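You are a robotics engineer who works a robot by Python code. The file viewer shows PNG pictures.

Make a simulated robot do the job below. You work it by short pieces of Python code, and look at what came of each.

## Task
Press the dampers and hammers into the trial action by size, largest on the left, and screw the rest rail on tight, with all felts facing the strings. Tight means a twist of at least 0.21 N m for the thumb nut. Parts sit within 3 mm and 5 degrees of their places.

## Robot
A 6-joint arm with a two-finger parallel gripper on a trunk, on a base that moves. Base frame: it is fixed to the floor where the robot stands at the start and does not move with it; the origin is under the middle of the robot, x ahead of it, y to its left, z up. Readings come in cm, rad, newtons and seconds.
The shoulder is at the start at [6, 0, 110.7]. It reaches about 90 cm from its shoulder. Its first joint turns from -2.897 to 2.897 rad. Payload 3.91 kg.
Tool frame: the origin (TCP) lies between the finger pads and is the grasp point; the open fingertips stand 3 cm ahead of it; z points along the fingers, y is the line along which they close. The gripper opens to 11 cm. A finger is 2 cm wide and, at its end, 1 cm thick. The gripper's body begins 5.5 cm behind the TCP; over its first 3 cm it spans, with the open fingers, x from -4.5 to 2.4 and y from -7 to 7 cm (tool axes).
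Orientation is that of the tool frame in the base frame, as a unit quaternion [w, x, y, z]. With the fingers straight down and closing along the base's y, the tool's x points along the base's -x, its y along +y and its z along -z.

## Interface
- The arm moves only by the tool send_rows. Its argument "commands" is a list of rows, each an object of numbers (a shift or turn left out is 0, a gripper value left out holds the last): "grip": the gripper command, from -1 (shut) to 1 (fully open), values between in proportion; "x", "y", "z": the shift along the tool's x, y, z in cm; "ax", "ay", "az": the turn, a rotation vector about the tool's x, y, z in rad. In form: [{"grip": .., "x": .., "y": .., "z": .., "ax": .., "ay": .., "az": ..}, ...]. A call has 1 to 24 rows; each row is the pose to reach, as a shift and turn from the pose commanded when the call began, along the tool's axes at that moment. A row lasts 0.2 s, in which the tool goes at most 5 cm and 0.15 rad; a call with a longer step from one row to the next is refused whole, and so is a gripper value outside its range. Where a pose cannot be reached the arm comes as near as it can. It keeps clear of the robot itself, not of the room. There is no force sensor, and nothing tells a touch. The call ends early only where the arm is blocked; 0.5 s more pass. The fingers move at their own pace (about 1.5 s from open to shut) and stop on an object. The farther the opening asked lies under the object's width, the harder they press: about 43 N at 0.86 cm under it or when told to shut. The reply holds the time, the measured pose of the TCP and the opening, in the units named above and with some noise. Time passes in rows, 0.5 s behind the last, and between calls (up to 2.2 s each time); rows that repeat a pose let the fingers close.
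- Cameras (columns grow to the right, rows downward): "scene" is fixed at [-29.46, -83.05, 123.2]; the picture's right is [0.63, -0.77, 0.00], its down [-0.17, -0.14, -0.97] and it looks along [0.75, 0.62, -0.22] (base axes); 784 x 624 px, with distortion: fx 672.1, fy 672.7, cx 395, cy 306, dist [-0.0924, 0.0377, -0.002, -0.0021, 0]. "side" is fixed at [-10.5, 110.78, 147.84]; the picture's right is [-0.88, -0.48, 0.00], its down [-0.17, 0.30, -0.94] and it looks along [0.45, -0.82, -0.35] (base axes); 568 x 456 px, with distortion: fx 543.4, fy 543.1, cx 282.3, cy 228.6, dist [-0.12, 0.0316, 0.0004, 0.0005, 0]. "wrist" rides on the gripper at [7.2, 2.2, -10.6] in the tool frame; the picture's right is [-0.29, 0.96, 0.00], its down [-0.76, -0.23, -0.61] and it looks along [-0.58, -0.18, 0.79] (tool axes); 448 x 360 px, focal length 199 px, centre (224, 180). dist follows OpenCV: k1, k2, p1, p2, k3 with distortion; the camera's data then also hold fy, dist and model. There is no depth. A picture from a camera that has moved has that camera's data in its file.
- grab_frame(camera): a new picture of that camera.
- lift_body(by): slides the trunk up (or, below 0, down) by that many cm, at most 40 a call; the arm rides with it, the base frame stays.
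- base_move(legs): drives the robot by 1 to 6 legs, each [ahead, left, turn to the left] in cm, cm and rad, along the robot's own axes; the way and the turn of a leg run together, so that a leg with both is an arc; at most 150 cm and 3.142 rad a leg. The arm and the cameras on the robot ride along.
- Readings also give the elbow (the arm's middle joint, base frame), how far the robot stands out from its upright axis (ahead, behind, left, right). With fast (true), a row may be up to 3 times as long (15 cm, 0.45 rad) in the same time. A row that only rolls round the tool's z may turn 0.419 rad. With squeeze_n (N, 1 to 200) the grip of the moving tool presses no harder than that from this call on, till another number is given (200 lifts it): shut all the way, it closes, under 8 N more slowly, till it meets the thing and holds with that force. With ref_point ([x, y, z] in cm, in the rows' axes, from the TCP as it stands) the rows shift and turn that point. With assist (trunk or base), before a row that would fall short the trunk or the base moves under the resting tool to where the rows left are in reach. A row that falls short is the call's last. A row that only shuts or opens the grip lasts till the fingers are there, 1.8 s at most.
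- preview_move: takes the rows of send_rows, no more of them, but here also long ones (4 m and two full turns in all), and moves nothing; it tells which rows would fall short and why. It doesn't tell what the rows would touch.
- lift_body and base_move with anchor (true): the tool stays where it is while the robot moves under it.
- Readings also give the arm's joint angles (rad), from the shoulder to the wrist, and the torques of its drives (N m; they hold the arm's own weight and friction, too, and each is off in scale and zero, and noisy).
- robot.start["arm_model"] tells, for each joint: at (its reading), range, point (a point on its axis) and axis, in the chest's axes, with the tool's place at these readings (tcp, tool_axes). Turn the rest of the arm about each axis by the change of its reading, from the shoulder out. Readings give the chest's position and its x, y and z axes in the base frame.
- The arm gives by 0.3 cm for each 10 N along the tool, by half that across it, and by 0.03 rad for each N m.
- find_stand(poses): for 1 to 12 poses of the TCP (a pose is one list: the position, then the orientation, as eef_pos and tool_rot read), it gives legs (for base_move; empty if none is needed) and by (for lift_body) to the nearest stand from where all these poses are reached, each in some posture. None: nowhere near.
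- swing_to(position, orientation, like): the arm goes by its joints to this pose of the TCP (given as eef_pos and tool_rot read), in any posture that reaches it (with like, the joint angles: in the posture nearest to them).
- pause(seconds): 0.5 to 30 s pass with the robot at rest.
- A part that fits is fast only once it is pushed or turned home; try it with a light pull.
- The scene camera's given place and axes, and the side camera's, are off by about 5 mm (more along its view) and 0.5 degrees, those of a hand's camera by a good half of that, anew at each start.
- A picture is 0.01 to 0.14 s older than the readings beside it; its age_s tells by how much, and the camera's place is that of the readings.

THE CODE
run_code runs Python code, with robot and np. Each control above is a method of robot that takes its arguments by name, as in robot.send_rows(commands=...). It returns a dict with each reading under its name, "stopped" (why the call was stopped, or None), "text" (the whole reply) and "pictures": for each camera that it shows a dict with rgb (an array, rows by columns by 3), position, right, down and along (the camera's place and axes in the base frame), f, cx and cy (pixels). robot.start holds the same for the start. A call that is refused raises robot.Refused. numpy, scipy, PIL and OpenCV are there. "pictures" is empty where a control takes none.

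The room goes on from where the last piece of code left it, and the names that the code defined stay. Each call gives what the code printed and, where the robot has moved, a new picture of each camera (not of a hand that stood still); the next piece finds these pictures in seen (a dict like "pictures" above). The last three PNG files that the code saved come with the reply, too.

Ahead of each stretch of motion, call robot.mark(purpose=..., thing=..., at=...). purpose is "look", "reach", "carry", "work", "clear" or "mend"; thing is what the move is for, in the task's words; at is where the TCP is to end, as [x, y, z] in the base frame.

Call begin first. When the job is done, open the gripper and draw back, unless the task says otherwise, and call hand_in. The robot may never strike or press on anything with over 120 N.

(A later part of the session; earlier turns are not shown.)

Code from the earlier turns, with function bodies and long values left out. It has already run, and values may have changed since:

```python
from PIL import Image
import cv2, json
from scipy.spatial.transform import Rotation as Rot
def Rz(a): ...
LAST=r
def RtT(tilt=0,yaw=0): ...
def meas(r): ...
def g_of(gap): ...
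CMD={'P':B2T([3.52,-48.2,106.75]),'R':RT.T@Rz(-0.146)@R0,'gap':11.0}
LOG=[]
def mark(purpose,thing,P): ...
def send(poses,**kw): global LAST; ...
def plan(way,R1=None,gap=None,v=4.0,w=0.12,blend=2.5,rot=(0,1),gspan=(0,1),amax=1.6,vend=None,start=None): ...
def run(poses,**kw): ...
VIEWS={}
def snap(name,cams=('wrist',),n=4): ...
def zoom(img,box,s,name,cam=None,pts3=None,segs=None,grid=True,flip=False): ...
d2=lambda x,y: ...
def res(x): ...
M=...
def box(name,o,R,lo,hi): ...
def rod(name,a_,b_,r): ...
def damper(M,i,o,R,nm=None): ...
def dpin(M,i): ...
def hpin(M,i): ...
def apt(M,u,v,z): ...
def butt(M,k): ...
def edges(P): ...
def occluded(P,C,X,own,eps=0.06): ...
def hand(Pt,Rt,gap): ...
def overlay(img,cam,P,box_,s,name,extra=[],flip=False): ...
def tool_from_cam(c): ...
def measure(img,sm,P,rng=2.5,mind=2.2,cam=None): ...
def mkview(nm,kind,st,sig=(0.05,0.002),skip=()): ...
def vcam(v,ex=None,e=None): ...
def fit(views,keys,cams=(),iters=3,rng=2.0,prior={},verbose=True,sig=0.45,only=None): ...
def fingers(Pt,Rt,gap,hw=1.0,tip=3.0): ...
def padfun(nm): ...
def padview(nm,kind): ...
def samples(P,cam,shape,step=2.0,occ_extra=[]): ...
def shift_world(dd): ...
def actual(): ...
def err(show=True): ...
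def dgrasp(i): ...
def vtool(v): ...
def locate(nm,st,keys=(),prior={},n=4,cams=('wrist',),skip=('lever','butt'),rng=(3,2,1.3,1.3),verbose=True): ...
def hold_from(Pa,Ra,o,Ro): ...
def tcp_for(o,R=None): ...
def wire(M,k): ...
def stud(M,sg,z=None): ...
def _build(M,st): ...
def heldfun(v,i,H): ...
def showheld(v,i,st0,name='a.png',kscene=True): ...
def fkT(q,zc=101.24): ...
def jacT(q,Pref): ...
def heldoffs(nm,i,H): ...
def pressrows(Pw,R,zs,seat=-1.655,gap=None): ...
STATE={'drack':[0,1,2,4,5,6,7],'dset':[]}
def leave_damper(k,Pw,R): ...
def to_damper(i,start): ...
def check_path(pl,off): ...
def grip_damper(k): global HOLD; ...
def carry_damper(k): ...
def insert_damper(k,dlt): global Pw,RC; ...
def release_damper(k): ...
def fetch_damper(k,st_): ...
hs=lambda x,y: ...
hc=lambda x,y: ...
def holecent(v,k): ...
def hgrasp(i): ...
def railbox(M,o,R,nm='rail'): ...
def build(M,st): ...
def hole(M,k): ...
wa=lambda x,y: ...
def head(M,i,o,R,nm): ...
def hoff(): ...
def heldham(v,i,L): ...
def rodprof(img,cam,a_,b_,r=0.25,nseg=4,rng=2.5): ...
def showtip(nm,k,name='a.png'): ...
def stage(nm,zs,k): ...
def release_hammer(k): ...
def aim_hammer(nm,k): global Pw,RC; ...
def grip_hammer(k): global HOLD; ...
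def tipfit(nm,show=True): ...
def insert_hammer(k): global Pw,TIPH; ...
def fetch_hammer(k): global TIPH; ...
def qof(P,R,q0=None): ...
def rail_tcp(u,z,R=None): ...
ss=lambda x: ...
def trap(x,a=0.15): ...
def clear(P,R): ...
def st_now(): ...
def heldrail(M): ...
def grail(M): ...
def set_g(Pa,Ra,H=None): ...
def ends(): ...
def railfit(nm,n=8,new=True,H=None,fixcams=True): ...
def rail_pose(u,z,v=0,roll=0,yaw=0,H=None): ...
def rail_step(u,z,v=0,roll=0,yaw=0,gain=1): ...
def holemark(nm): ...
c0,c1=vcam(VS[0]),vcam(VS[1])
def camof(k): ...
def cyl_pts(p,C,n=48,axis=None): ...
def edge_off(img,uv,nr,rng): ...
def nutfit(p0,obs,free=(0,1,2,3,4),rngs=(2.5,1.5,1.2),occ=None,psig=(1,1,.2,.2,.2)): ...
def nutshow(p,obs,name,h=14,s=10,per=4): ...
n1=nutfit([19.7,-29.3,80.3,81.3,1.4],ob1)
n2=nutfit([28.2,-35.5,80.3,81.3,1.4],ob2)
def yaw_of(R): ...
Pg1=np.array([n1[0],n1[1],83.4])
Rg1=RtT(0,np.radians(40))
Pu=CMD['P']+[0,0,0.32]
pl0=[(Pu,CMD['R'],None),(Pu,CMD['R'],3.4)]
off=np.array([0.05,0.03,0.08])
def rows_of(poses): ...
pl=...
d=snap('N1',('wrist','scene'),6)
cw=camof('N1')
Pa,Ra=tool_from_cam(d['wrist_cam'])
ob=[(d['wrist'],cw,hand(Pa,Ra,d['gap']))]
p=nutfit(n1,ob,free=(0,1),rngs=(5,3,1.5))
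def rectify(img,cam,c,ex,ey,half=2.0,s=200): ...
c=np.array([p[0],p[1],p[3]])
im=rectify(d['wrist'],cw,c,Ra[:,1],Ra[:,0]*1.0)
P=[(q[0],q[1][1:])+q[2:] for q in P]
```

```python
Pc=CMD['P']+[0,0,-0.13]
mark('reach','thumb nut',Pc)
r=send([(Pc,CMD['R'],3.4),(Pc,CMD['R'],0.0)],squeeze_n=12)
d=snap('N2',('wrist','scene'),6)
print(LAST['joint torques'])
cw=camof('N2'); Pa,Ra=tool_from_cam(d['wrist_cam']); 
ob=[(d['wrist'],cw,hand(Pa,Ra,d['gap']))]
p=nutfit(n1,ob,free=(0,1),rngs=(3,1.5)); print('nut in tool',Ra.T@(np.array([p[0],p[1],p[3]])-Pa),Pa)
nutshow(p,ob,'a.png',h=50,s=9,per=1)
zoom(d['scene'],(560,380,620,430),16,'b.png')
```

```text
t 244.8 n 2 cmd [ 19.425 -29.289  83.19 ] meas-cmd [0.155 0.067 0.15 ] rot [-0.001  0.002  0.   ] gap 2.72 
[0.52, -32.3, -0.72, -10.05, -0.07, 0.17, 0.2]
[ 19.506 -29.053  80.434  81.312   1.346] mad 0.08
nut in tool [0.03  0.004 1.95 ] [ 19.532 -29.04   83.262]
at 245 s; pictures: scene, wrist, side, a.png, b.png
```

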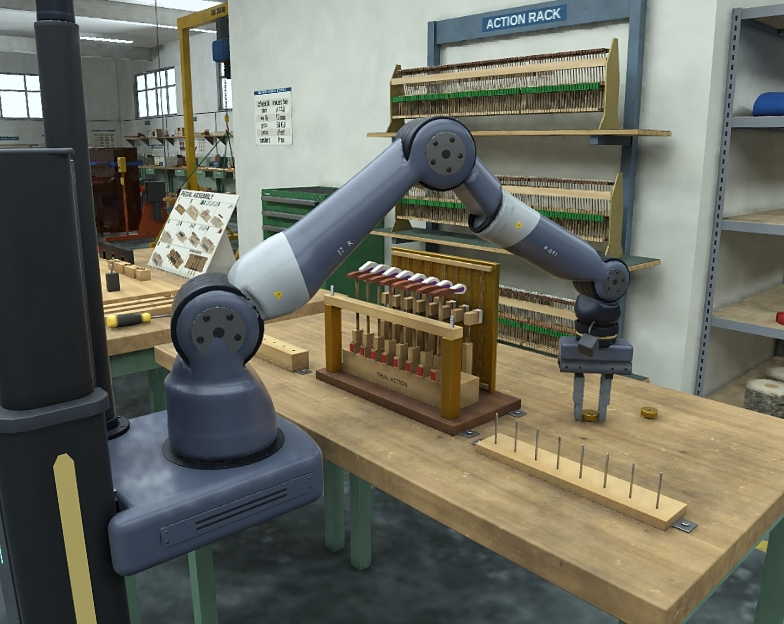

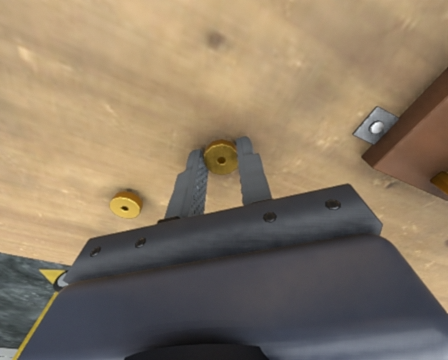

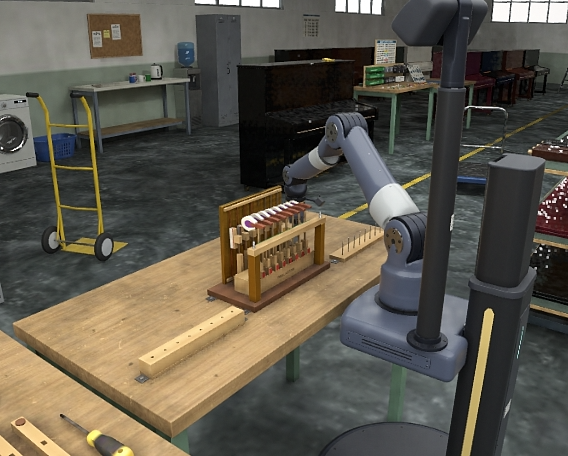

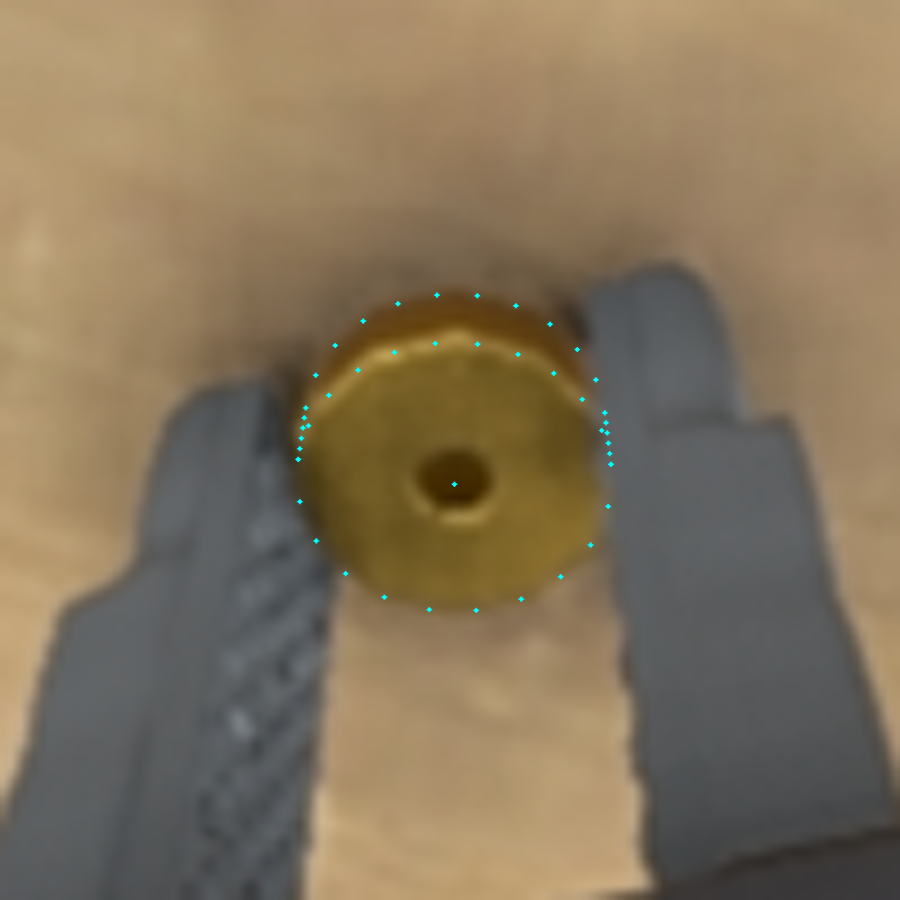

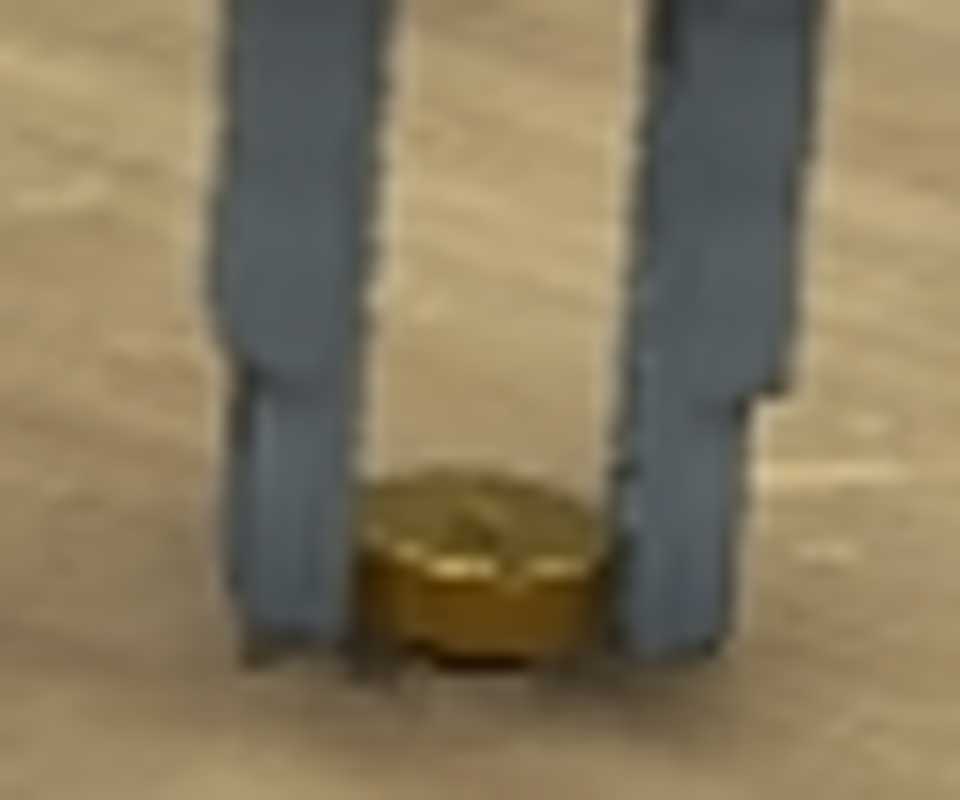

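```python
NUT=np.array([0.03,0.0,3.25])   # bottom centre of the nut in the tool frame
def seated(M): return railbox(M,apt(M,-0.03,0,M['rail_z']),Rz(M['yaw']+np.pi),nm='G')
STATE['extra']=[seated]
Rs=RtT(0,2.55); Ps=stud(M,-1,98.36+0.45)-Rs@NUT
Pc=Ps-off
pl=plan([CMD['P']+[0,0,9],[11,-24,104.8],Pc+[0,0,2.8],Pc],Rs,v=4.2,w=0.146,blend=[5,7,2.2],rot=(0.06,0.95),vend=(0.8,0.8))
print(len(pl))
for p_ in pl: print(p_[0].round(1),round(np.degrees(yaw_of(p_[1]))))
mark('carry','thumb nut',Ps)
r=run(pl)
print(LAST['joint angles'],LAST['joint torques'],LAST["joints allow a turn about the tool's z of"])
v,Pa,Ra=locate('N3',st_now(),cams=('wrist','scene','side'),n=6)
print('nut-stud',Pa+Ra@NUT-stud(M,-1))
P=build(M,st_now())
overlay(VIEWS['N3']['wrist'],vcam(v),P,(100,30,340,230),4,'a.png',v['occ'])
zoom(VIEWS['N3']['scene'],(425,285,485,345),16,'b.png',c0,[stud(M,-1),Pa+Ra@NUT])
```

```text
18
[ 19.4 -29.3  84.1] 40
[ 19.4 -29.3  86.5] 42
[ 19.2 -29.2  90. ] 49
[ 18.5 -28.7  92.7] 57
[ 17.5 -28.1  94.9] 65
[ 16.4 -27.4  96.8] 73
[ 15.2 -26.6  98.5] 81
[ 14.1 -25.9 100.1] 89
[ 12.8 -25.1 101.6] 97
[ 11.4 -24.1 102.9] 105
[  9.8 -22.9 103.8] 113
[  8.1 -21.6 104.5] 121
[  6.2 -20.  104.8] 129
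[  3.9 -18.1 104.8] 137
[  1.8 -16.4 104.7] 143
[  0.8 -15.6 103.8] 146
[  0.6 -15.4 102.6] 146
[  0.6 -15.4 102. ] 146
t 248.7 n 18 cmd [  0.615 -15.41  101.98 ] meas-cmd [-0.105  0.123  0.22 ] rot [0.003 0.003 0.002] gap 2.72 
[0.304, 0.216, 0.0, 1.717, 0.002, 1.21, -2.857] [0.61, -15.27, -0.55, -10.82, 0.01, 0.19, 0.17] [5.76, 0.0]
   act-cmd [-0.061  0.115  0.196] rot [0.0023, 0.0061, 0.0047]
nut-stud [-0.131  0.093  0.566]
at 249 s; pictures: scene, wrist, side, a.png, b.png
```

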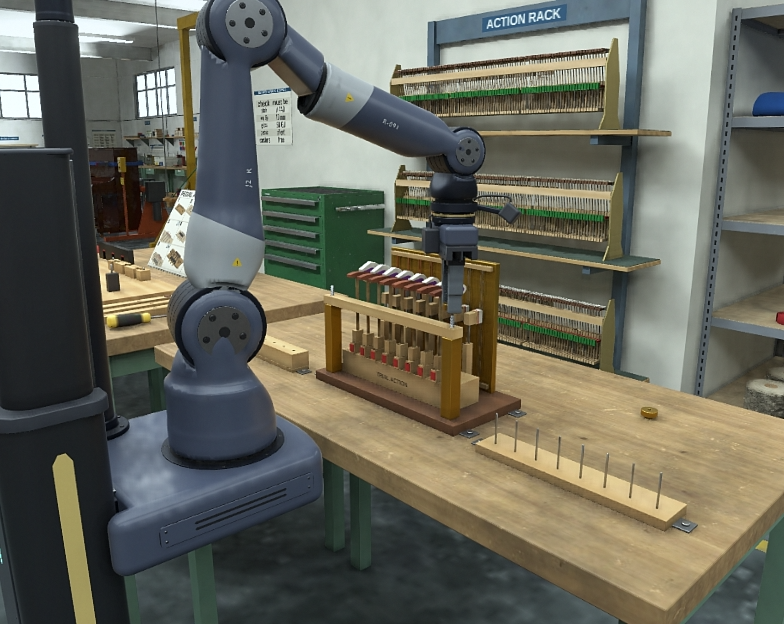

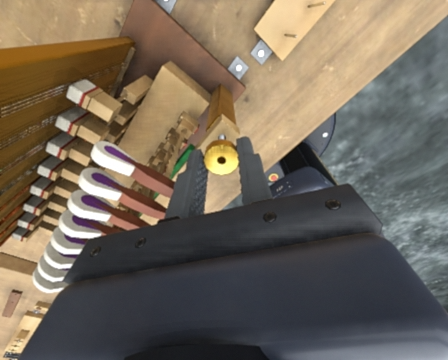

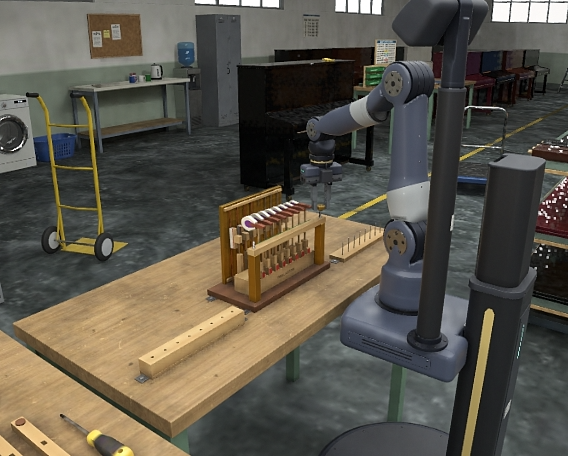

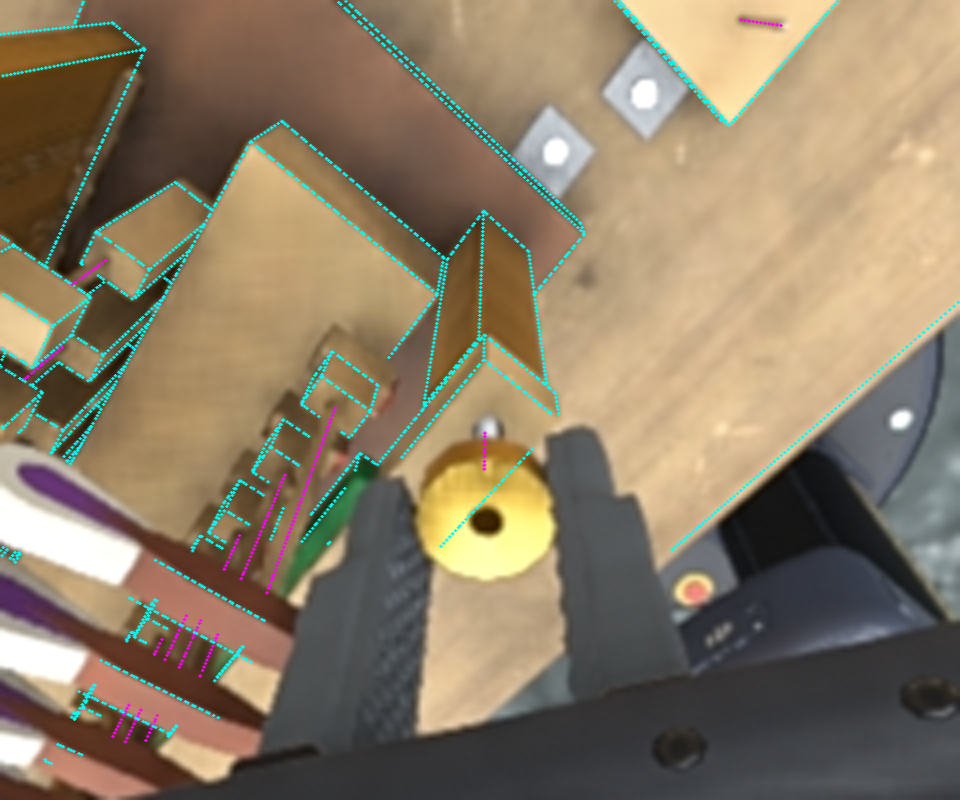

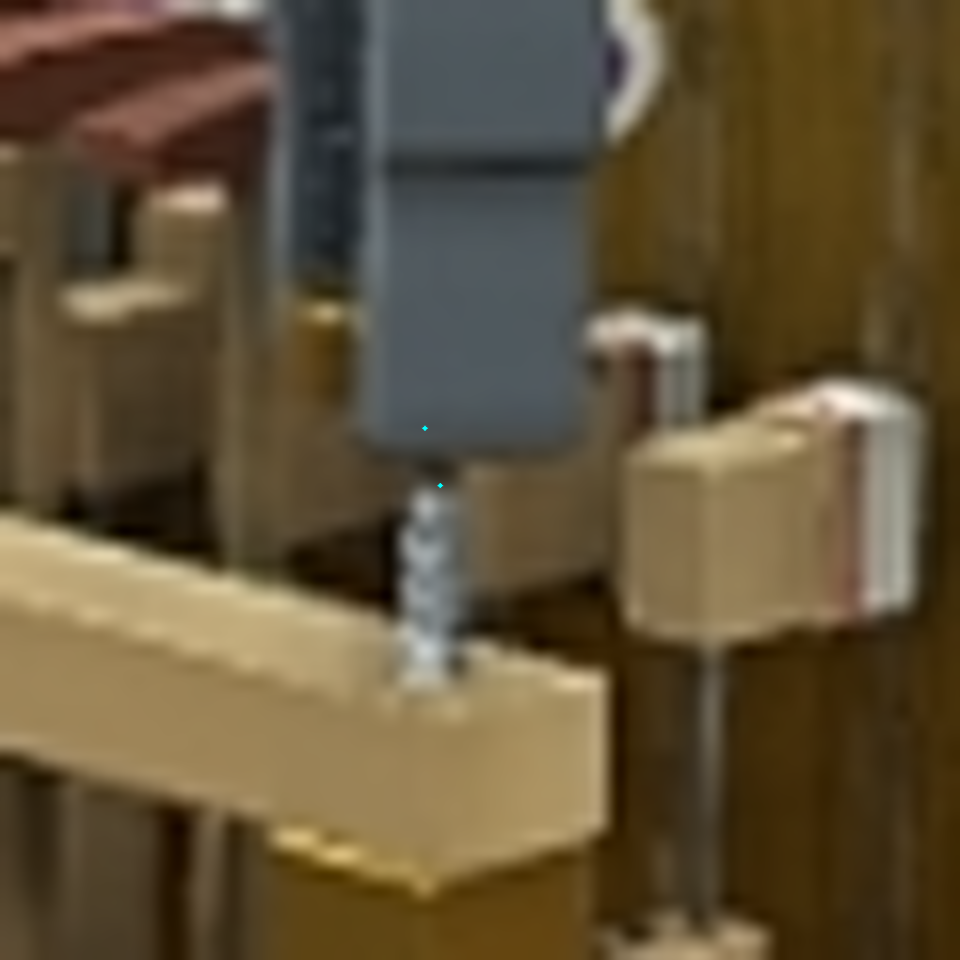

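```python
e=Pa-CMD['P']; ee=0.6*e+0.4*off
Pt=stud(M,-1)-Ra@NUT-ee
mark('carry','thumb nut',Pt+[0,0,-0.25])
r=send([(Pt+[0,0,0.3],Rs,None),(Pt+[0,0,0.1],Rs,None),(Pt+[0,0,-0.1],Rs,None),(Pt+[0,0,-0.28],Rs,None)])
print(LAST['joint torques'])
def nutcheck(nm,sg,show=True,cams=('wrist','scene','side'),n=6,zt=None):
    v,Pa,Ra=locate(nm,st_now(),cams=cams,n=n,verbose=False)
    d=VIEWS[nm]; cw=vcam(v); img=d['wrist'].astype(float)
    # centre of the nut's bore in the wrist picture -> ray; its height from the stud's axis
    g=cw.proj(Pa+Ra@(NUT-[0,0,1.3]) if zt is None else stud(M,sg,zt)); x0,y0=int(round(g[0])),int(round(g[1]))
    sub=img[y0-7:y0+8,x0-7:x0+8].mean(2); hi=np.percentile(sub,60); lo=sub.min(); w=np.clip(((hi+lo)/2-sub)/(hi-lo)*3+0.5,0,1); yy,xx=np.mgrid[y0-7:y0+8,x0-7:x0+8]
    c=np.array([(w*xx).sum(),(w*yy).sum()])/w.sum()
    print('   TCP-stud',(Pa-stud(M,sg,0)).round(3),'held nut bottom - stud top',(Pa+Ra@NUT-stud(M,sg)).round(3),'bore px',c.round(2),'expected',g.round(2))
    if show:
        a=zoom(d['wrist'],(180,110,260,190),8,None,cw,[stud(M,sg)])
        if sg<0: b=zoom(d['scene'],(435,298,475,338),16,None,c0,[stud(M,sg),stud(M,sg,96.53)])
        else: b=zoom(d['scene'],(312,270,352,310),16,None,c0,[stud(M,sg),stud(M,sg,96.53)])
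        Image.fromarray(np.hstack([a,b])).save('a.png')
    return v,Pa,Ra
v,Pa,Ra=nutcheck('N4',-1)
```

```text
t 250.3 n 4 cmd [  0.701 -15.469 101.18 ] meas-cmd [0.003 0.028 0.09 ] rot [0.    0.002 0.002] gap 2.72 
[0.36, -14.76, -0.65, -10.68, -0.1, 0.07, 0.18]
   act-cmd [-0.005  0.126  0.131] rot [0.0013, 0.0043, 0.0036]
   TCP-stud [  0.006   0.054 101.311] held nut bottom - stud top [ 0.017  0.042 -0.299] bore px [221.17 159.84] expected [220.92 160.29]
at 250 s; pictures: scene, wrist, side, a.png
```

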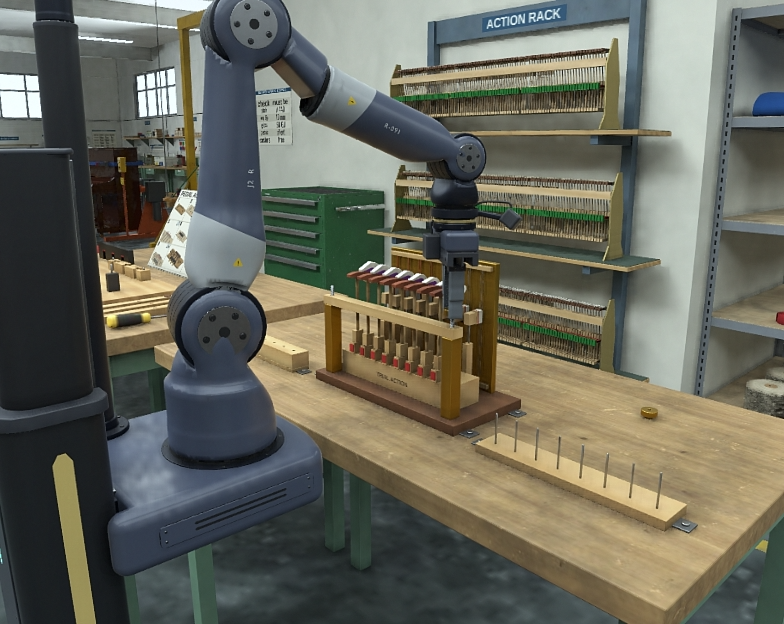

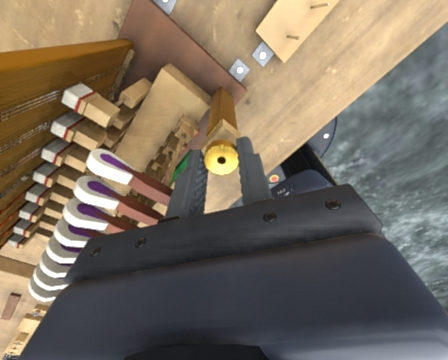

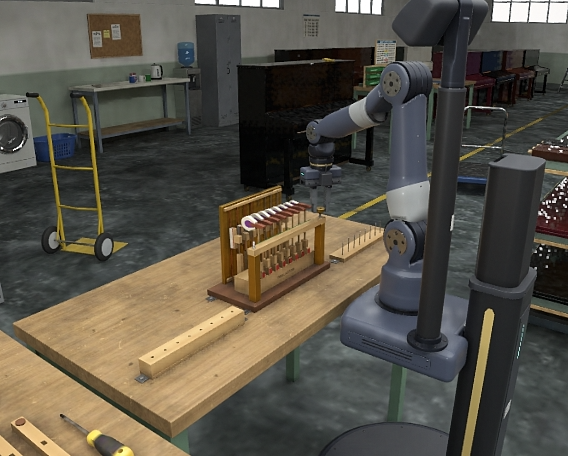

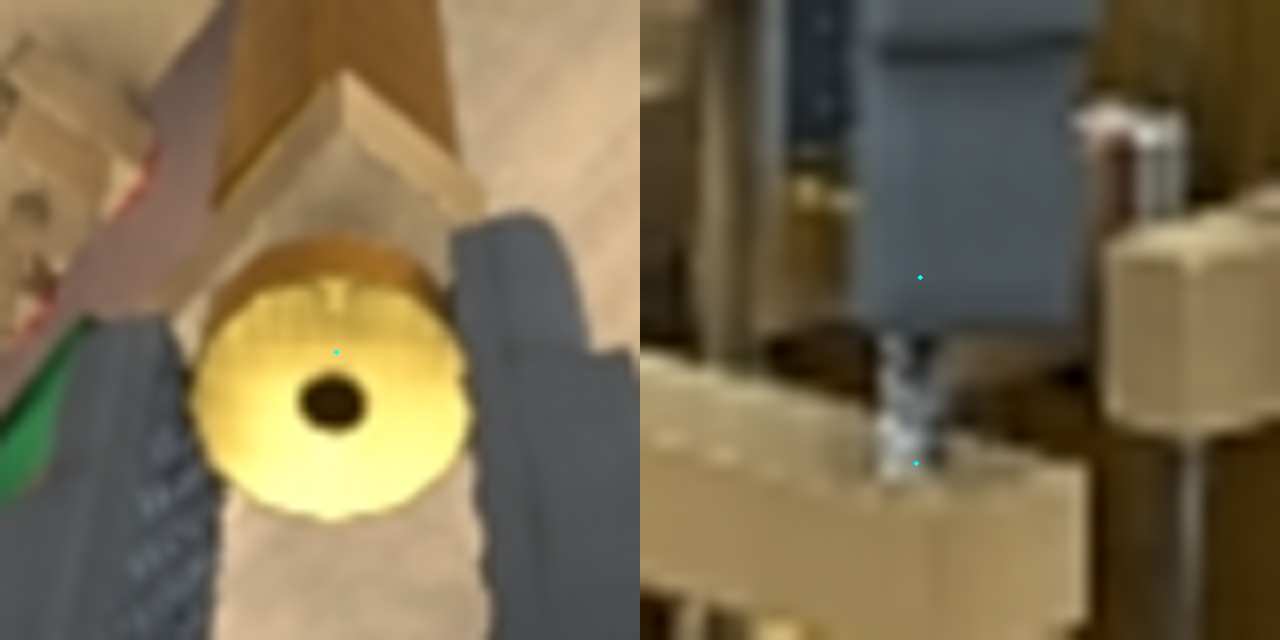

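```python
Pc=CMD['P']+[-0.01,-0.03,-0.4]
r=send([(CMD['P']+(Pc-CMD['P'])*.5,Rs,None),(Pc,Rs,None)])
print(LAST['joint torques'])
v,Pa,Ra=nutcheck('N5',-1)
```

```text
t 251.0 n 2 cmd [  0.691 -15.499 100.78 ] meas-cmd [0.103 0.132 0.15 ] rot [0.    0.002 0.002] gap 2.72 
[0.48, -15.25, -0.92, -10.31, -0.08, 0.07, 0.15]
   act-cmd [-0.006  0.116  0.082] rot [0.0017, 0.0046, 0.0038]
   TCP-stud [ -0.004   0.014 100.863] held nut bottom - stud top [ 0.006  0.003 -0.748] bore px [221.18 159.82] expected [220.92 160.28]
at 251 s; pictures: scene, wrist, side, a.png
```

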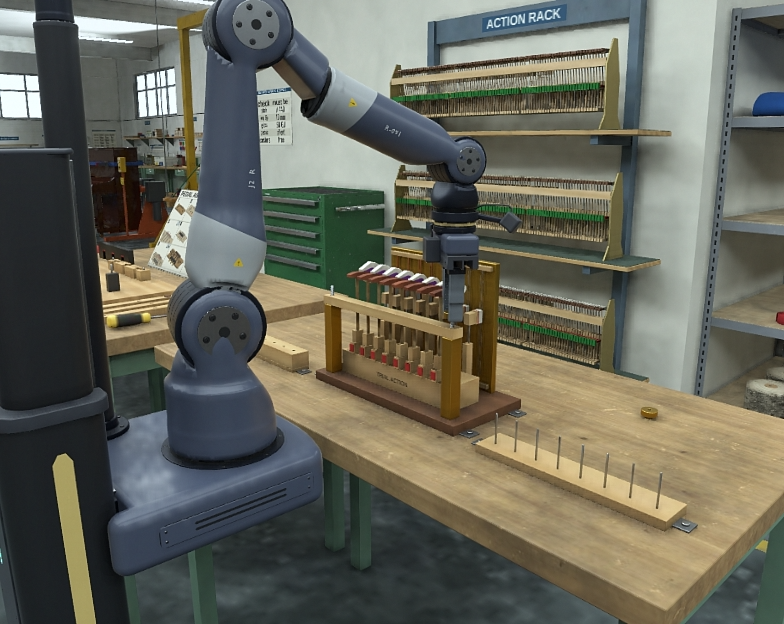

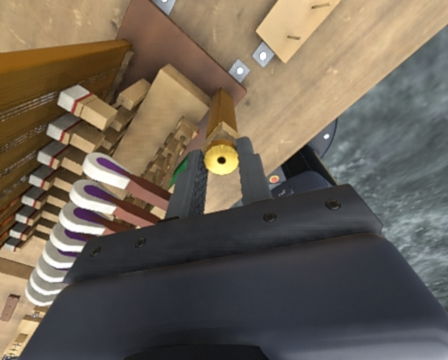

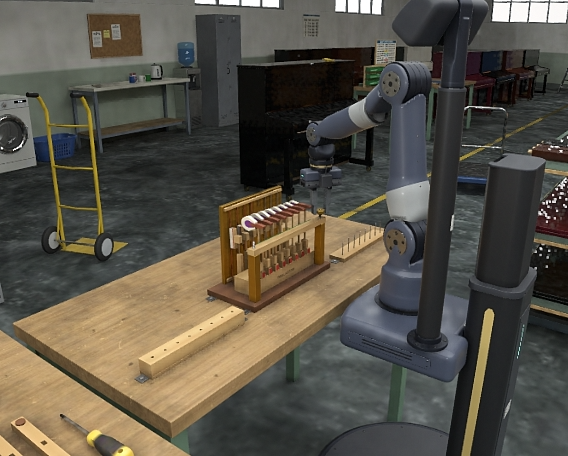

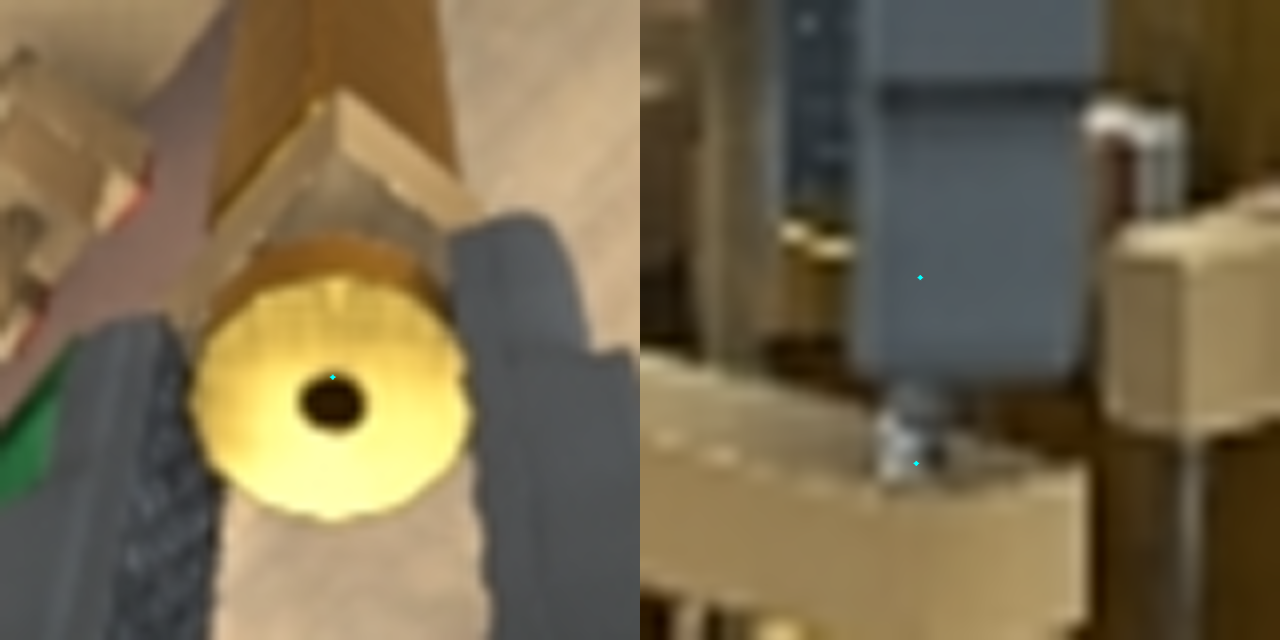

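```python
Pc=CMD['P']+[0,0,-0.5]
r=send([(CMD['P']+(Pc-CMD['P'])*.5,Rs,None),(Pc,Rs,None)])
print(LAST['joint torques'])
v,Pa,Ra=nutcheck('N6',-1)
```

```text
t 251.8 n 2 cmd [  0.691 -15.499 100.28 ] meas-cmd [0.06  0.085 0.03 ] rot [0.003 0.003 0.002] gap 2.73 
[0.75, -16.71, -0.52, -10.68, -0.28, -0.09, 0.16]
   act-cmd [-0.018  0.115  0.063] rot [0.0022, 0.0044, 0.0037]
   TCP-stud [ -0.016   0.013 100.344] held nut bottom - stud top [-0.006  0.004 -1.267] bore px [221.16 159.32] expected [220.93 160.3 ]
at 252 s; pictures: scene, wrist, side, a.png
```

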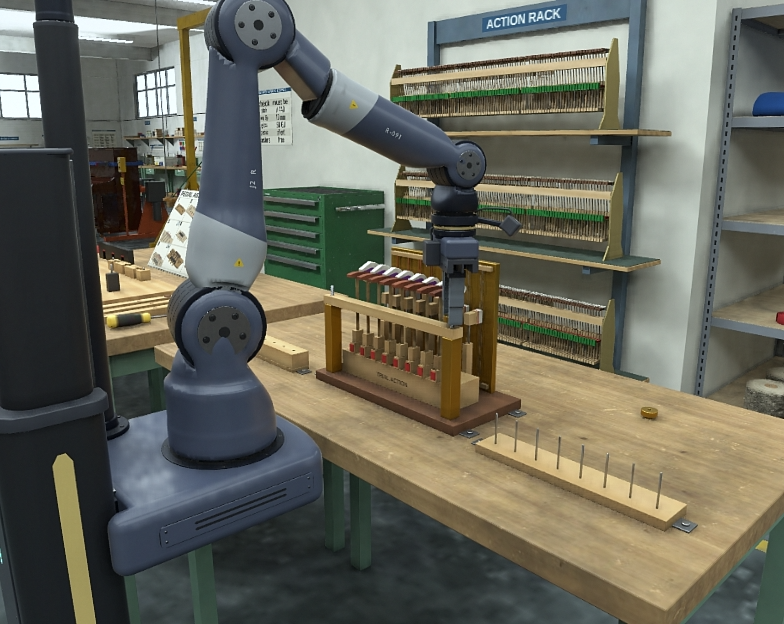

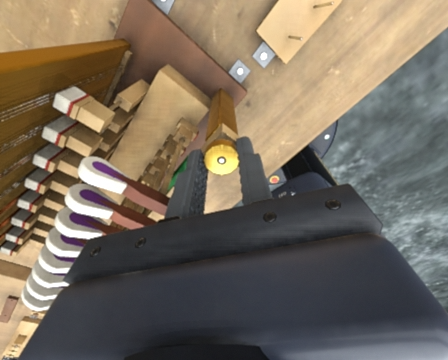

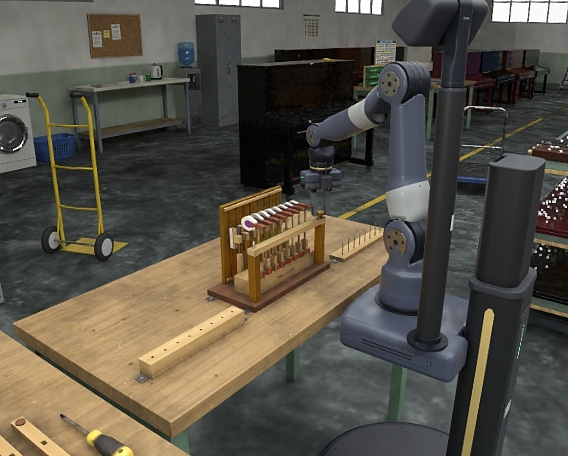

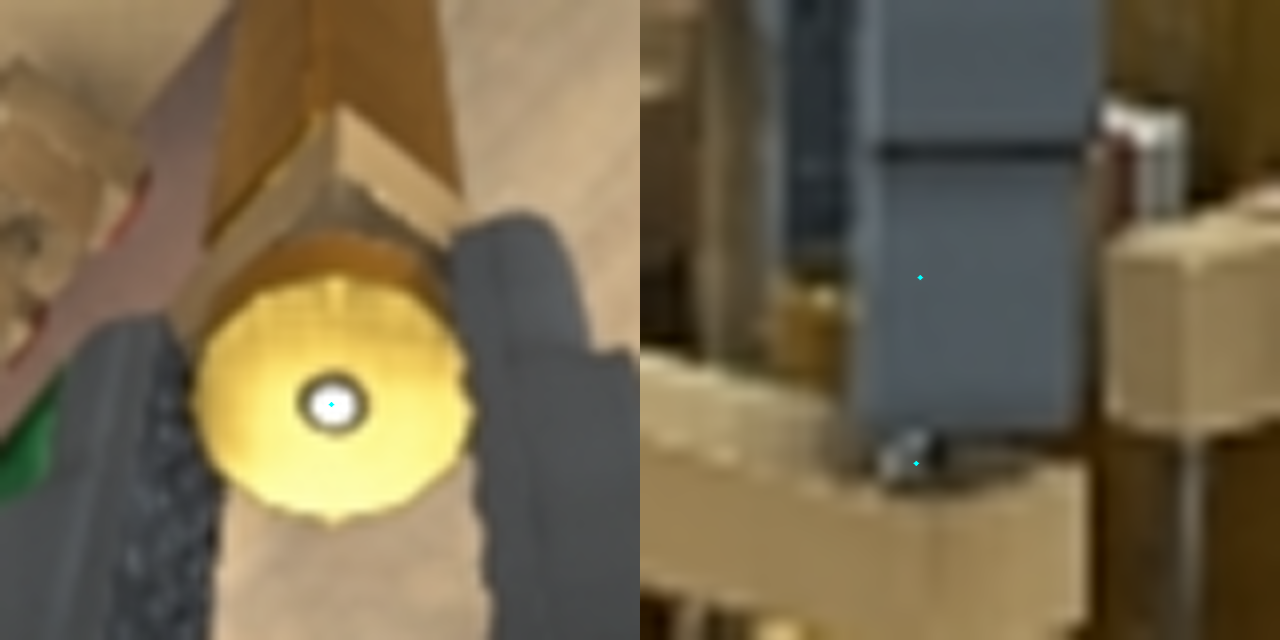

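```python
Pc=CMD['P']+[0,0,-0.45]
r=send([(CMD['P']+(Pc-CMD['P'])*.5,Rs,None),(Pc,Rs,None)])
print(LAST['joint torques'])
v,Pa,Ra=nutcheck('N7',-1)
```

```text
t 252.5 n 2 cmd [  0.691 -15.499  99.83 ] meas-cmd [0.06  0.085 0.43 ] rot [ 0.002 -0.     0.002] gap 2.75 
[1.12, -10.28, -0.66, -6.27, -0.39, -0.03, 0.14]
   act-cmd [-0.02   0.107  0.45 ] rot [0.0024, 0.0008, 0.0041]
   TCP-stud [ -0.018   0.005 100.28 ] held nut bottom - stud top [ 0.004 -0.003 -1.33 ] bore px [221.16 159.85] expected [220.94 160.29]
at 253 s; pictures: scene, wrist, side, a.png
```

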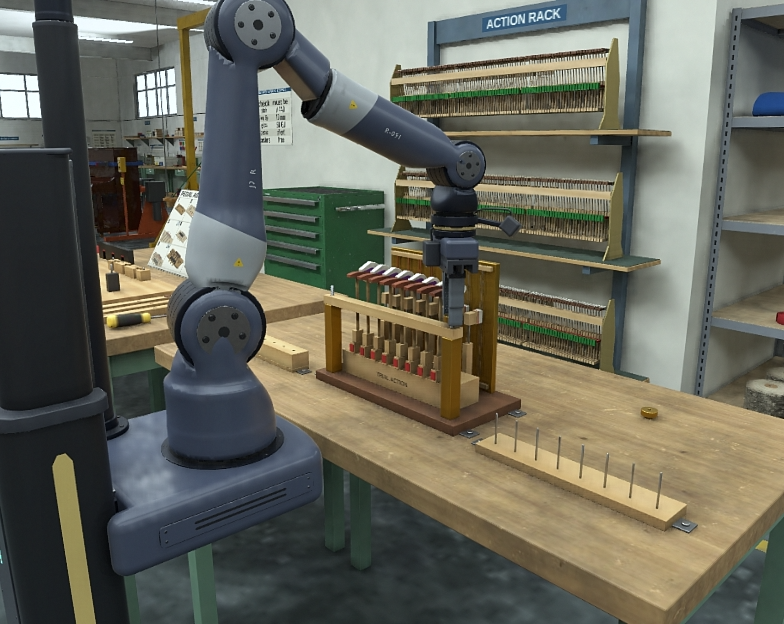

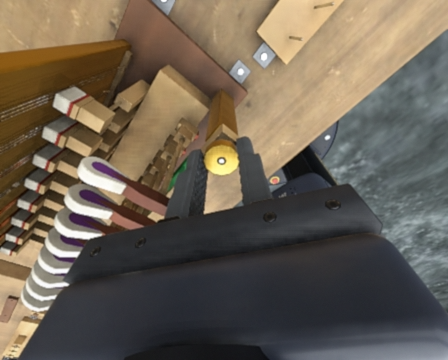

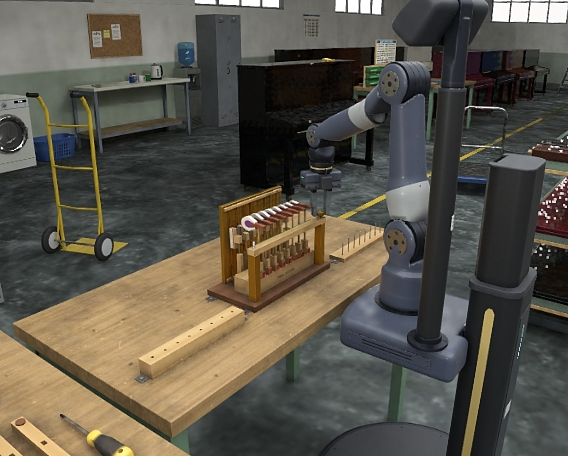

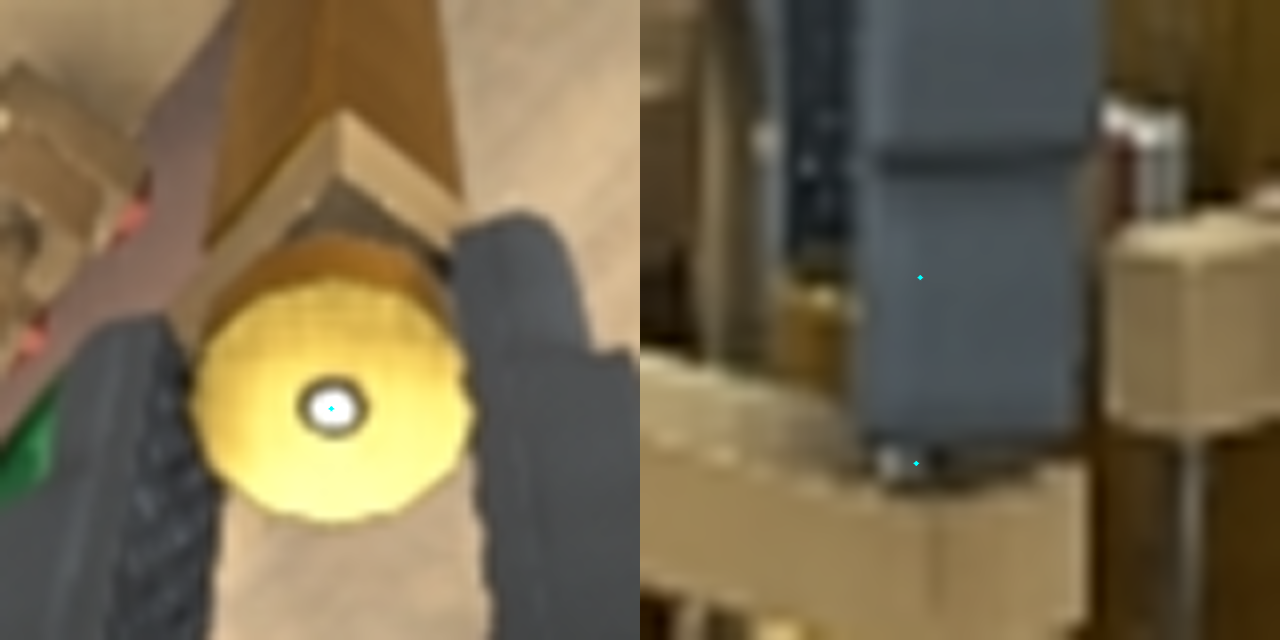

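```python
def twist(rows,**kw):
    """rows: list of (angle clockwise, bench shift (3), gap or None), from the commanded pose"""
    global LAST
    out=[]
    for a_,s_,g_ in rows:
        d_=CMD['R'].T@np.array(s_,float); row=dict(az=float(a_))
        if np.any(np.abs(d_)>0): row.update(x=float(d_[0]),y=float(d_[1]),z=float(d_[2]))
        if g_ is not None: row['grip']=g_of(g_)
        out.append(row)
    r=robot.send_rows(commands=out,**kw); LAST=r
    CMD['P']=CMD['P']+np.array(rows[-1][1],float); CMD['R']=CMD['R']@Rz(rows[-1][0])
    for _,_,g_ in rows:
        if g_ is not None: CMD['gap']=g_
    Pm,Rm=meas(r); LOG.append(dict(cmd=(CMD['P'].copy(),CMD['R'].copy()),r={k:v for k,v in r.items() if k!='pictures'},cam=None))
    print('t',r['t'],'n',len(out),'cmd',CMD['P'],'meas-cmd',Pm-CMD['P'],'rot',Rot.from_matrix(Rm@CMD['R'].T).as_rotvec(),'gap',r['finger_gap'],'q7',r['joint angles'][6],'tq',r['joint torques'],'STOP '+str(r['stopped']) if r['stopped'] else '')
    return r
def ramp(total,mx=0.41):
    """cumulative angles with a soft start and end"""
    n=int(np.ceil(abs(total)/mx+1)); w=np.ones(n); w[0]=w[-1]=0.5
    return np.cumsum(w)/w.sum()*total
print(CMD['R'].round(4))
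A=ramp(5.7); print(np.diff(np.r_[0,A]).round(3))
mark('work','thumb nut',CMD['P'])
try:
    r=twist([(a_,[0,0,0.12*min(1,(i+1)/2)],None) for i,a_ in enumerate(A)])
    v,Pa,Ra=nutcheck('N8',-1)
except robot.Refused as ex: print('refused',ex)
```

```text
[[ 0.83  -0.558  0.   ]
 [-0.558 -0.83   0.   ]
 [ 0.     0.    -1.   ]]
[0.204 0.407 0.407 0.407 0.407 0.407 0.407 0.407 0.407 0.407 0.407 0.407 0.407 0.407 0.204]
t 256.1 n 15 cmd [  0.691 -15.499  99.95 ] meas-cmd [ 0.087 -0.032  0.32 ] rot [-0.002 -0.    -0.   ] gap 2.74 q7 2.847 tq [1.08, -13.42, -0.76, -10.33, -0.66, -0.37, 0.18] 
   act-cmd [-0.009  0.147  0.213] rot [-0.0029, 0.0056, 0.0001]
   TCP-stud [ -0.007   0.045 100.163] held nut bottom - stud top [ 0.005  0.035 -1.447] bore px [221.12 159.03] expected [220.91 160.3 ]
at 256 s; pictures: scene, wrist, side, a.png
```

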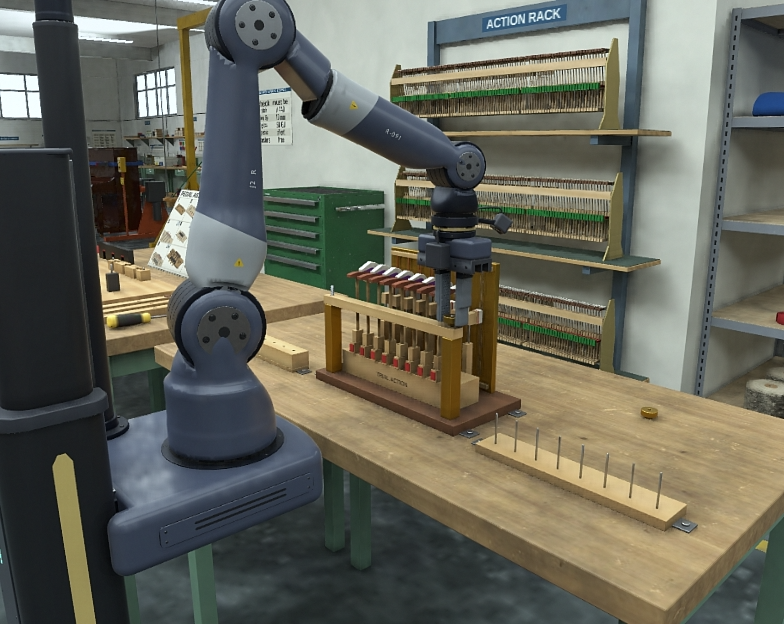

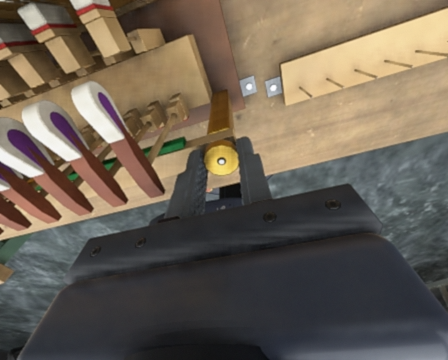

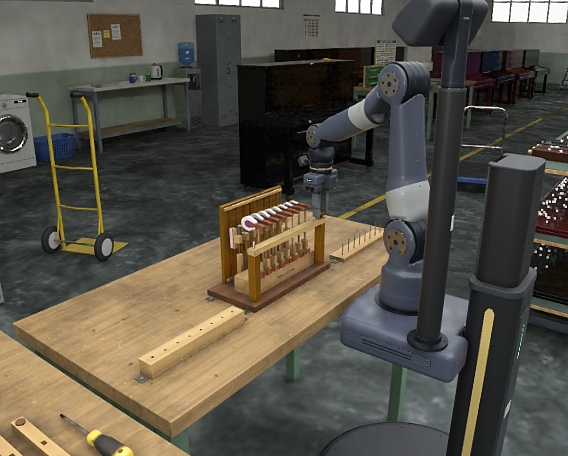

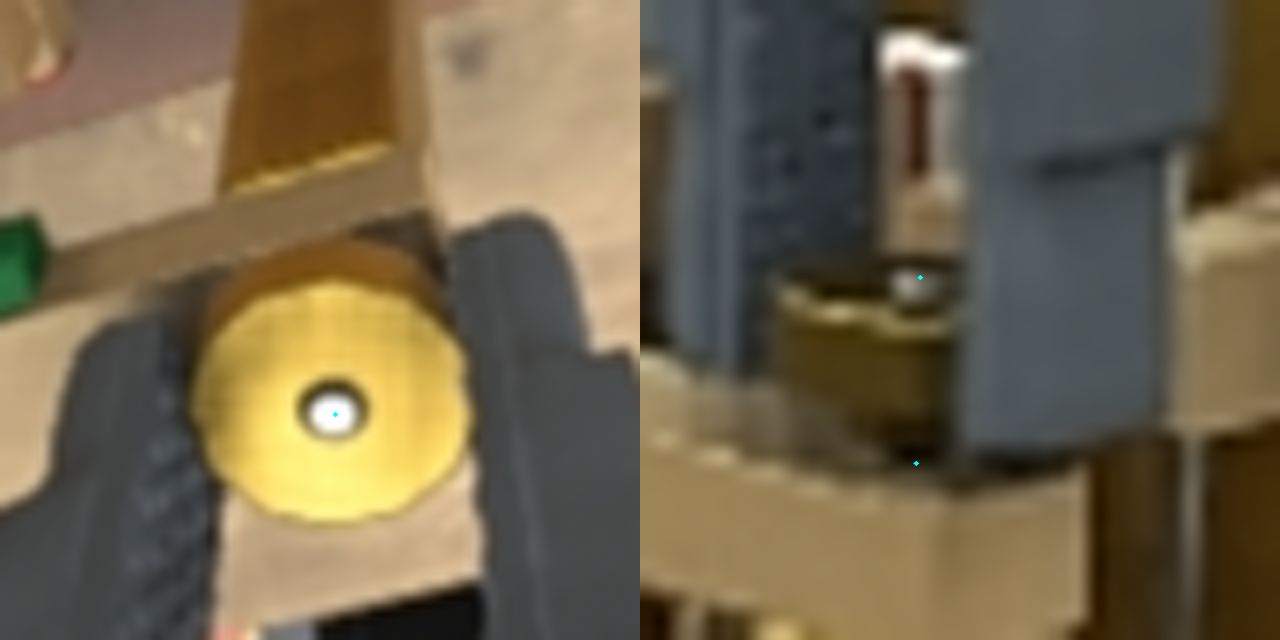

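```python
def nutz(nm,sg,z0=98.3,show=False):
    d=VIEWS[nm]; v=d['view']; cw=vcam(v); Pa,Ra=vtool(v); s=stud(M,sg)
    img=d['wrist'].astype(np.float32)
    # stud tip: white, unsaturated blob
    g=cw.proj(s); x0,y0=int(round(g[0])),int(round(g[1])); sub=img[y0-6:y0+7,x0-6:x0+7]
    b=sub[...,2]; w=np.clip((b-0.7*b.max())/(0.3*b.max()),0,1); yy,xx=np.mgrid[y0-6:y0+7,x0-6:x0+7]; tip=np.array([(w*xx).sum(),(w*yy).sum()])/w.sum()
    st_=cw.onplane(tip,s[2],2)
    ob=[(d['wrist'],cw,hand(Pa,Ra,d['gap']+0.1))]
    import io,contextlib
    with contextlib.redirect_stdout(io.StringIO()): p=nutfit([s[0],s[1],z0-0.9,z0,1.375],ob,free=(0,1),rngs=(3,1.5,1.2))
    c=np.array([p[0],p[1],p[3]]); ray=c-cw.C; hd=ray[:2]/np.linalg.norm(ray[:2])
    t=((st_-cw.C)[:2]@hd)/(ray[:2]@hd); z1=(cw.C+t*ray)[2]
    t=((s-cw.C)[:2]@hd)/(ray[:2]@hd); z2=(cw.C+t*ray)[2]
    print(nm,'tip off',(st_-s)[:2].round(3),'nut top (tip-based)',round(z1,3),'(model axis)',round(z2,3),'nut top in tool z',round(Pa[2]-z2,3),'px',cw.proj(c).round(2),tip.round(2))
    if show: nutshow(p,ob,'b.png',h=30,s=14,per=1)
    return z1,z2
for k in ('N6','N7','N8'): nutz(k,-1,show=True)
```

```text
N6 tip off [-0.027  0.007] nut top (tip-based) 98.285 (model axis) 98.32 nut top in tool z 2.023 px [221.58 159.8 ] [221.15 160.31]
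N7 tip off [-0.011 -0.009] nut top (tip-based) 98.304 (model axis) 98.304 nut top in tool z 1.976 px [221.48 160.22] [221.12 160.6 ]
N8 tip off [0.002 0.023] nut top (tip-based) 98.244 (model axis) 98.252 nut top in tool z 1.911 px [221.73 160.57] [221.15 161.38]
at 256 s; pictures: b.png
```

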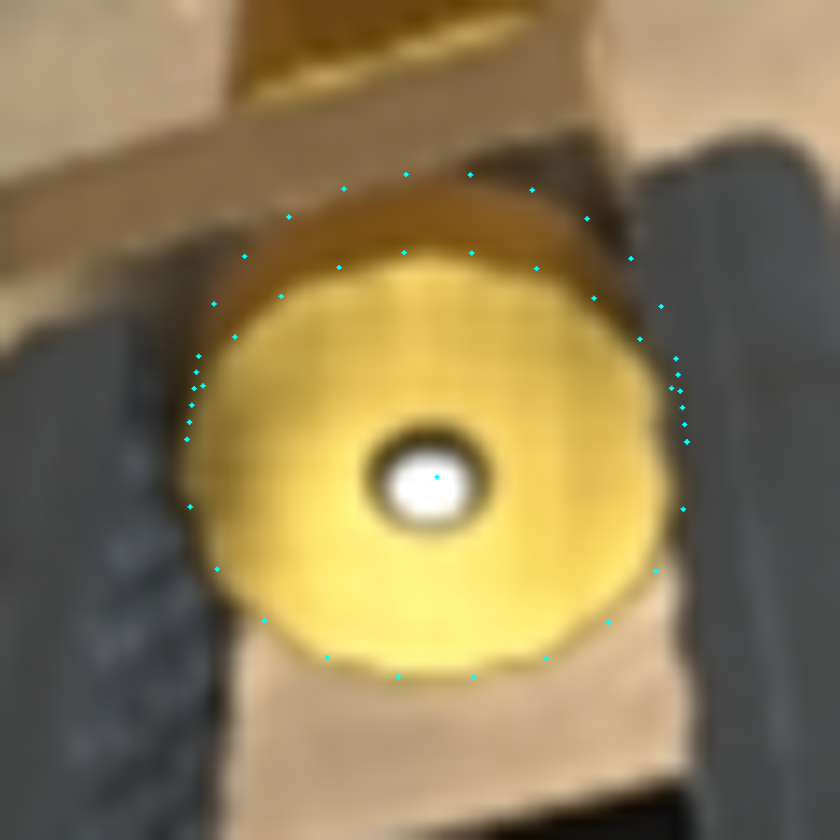

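```python
S11=np.radians(330)
def cycle(zc,back=S11,fwd=S11,pitch=0.1,sq=12,lat=(0,0)):
    dz=zc-CMD['P'][2]; A=ramp(-back); n=len(A); sh=np.array([lat[0],lat[1],dz])
    rows=[(0,[0,0,0],3.5)]+[(a_,sh*(i+1)/n,None) for i,a_ in enumerate(A)]+[(A[-1],sh,0.0)]
    r=twist(rows,squeeze_n=sq)
    if r['stopped'] or r['finger_gap']<2.5: return r
    return twist([(a_,[0,0,-pitch*a_/2/np.pi],None) for a_ in ramp(fwd)])
mark('work','thumb nut',[CMD['P'][0],CMD['P'][1],99.85])
r=cycle(99.95)
v,Pa,Ra=nutcheck('N9',-1); nutz('N9',-1)
```

```text
t 261.0 n 18 cmd [  0.691 -15.499  99.95 ] meas-cmd [-0.005  0.045  0.04 ] rot [-0.002 -0.002  0.   ] gap 2.61 q7 -2.915 tq [1.16, -14.58, -0.65, -9.55, -0.52, 0.17, 0.12] 
t 264.6 n 16 cmd [  0.691 -15.499  99.858] meas-cmd [0.01  0.078 0.092] rot [ 0.004  0.    -0.002] gap 2.6 q7 2.847 tq [1.05, -16.59, -0.8, -10.92, -0.46, 0.22, 0.12] 
   act-cmd [0.027 0.137 0.014] rot [0.001, 0.007, -0.0024]
   TCP-stud [ 0.029  0.036 99.872] held nut bottom - stud top [ 0.036  0.039 -1.738] bore px [221.27 160.79] expected [220.92 160.29]
N9 tip off [0.027 0.024] nut top (tip-based) 98.133 (model axis) 98.105 nut top in tool z 1.767 px [222.14 161.93] [221.11 163.56]
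at 265 s; pictures: scene, wrist, side, a.png
```

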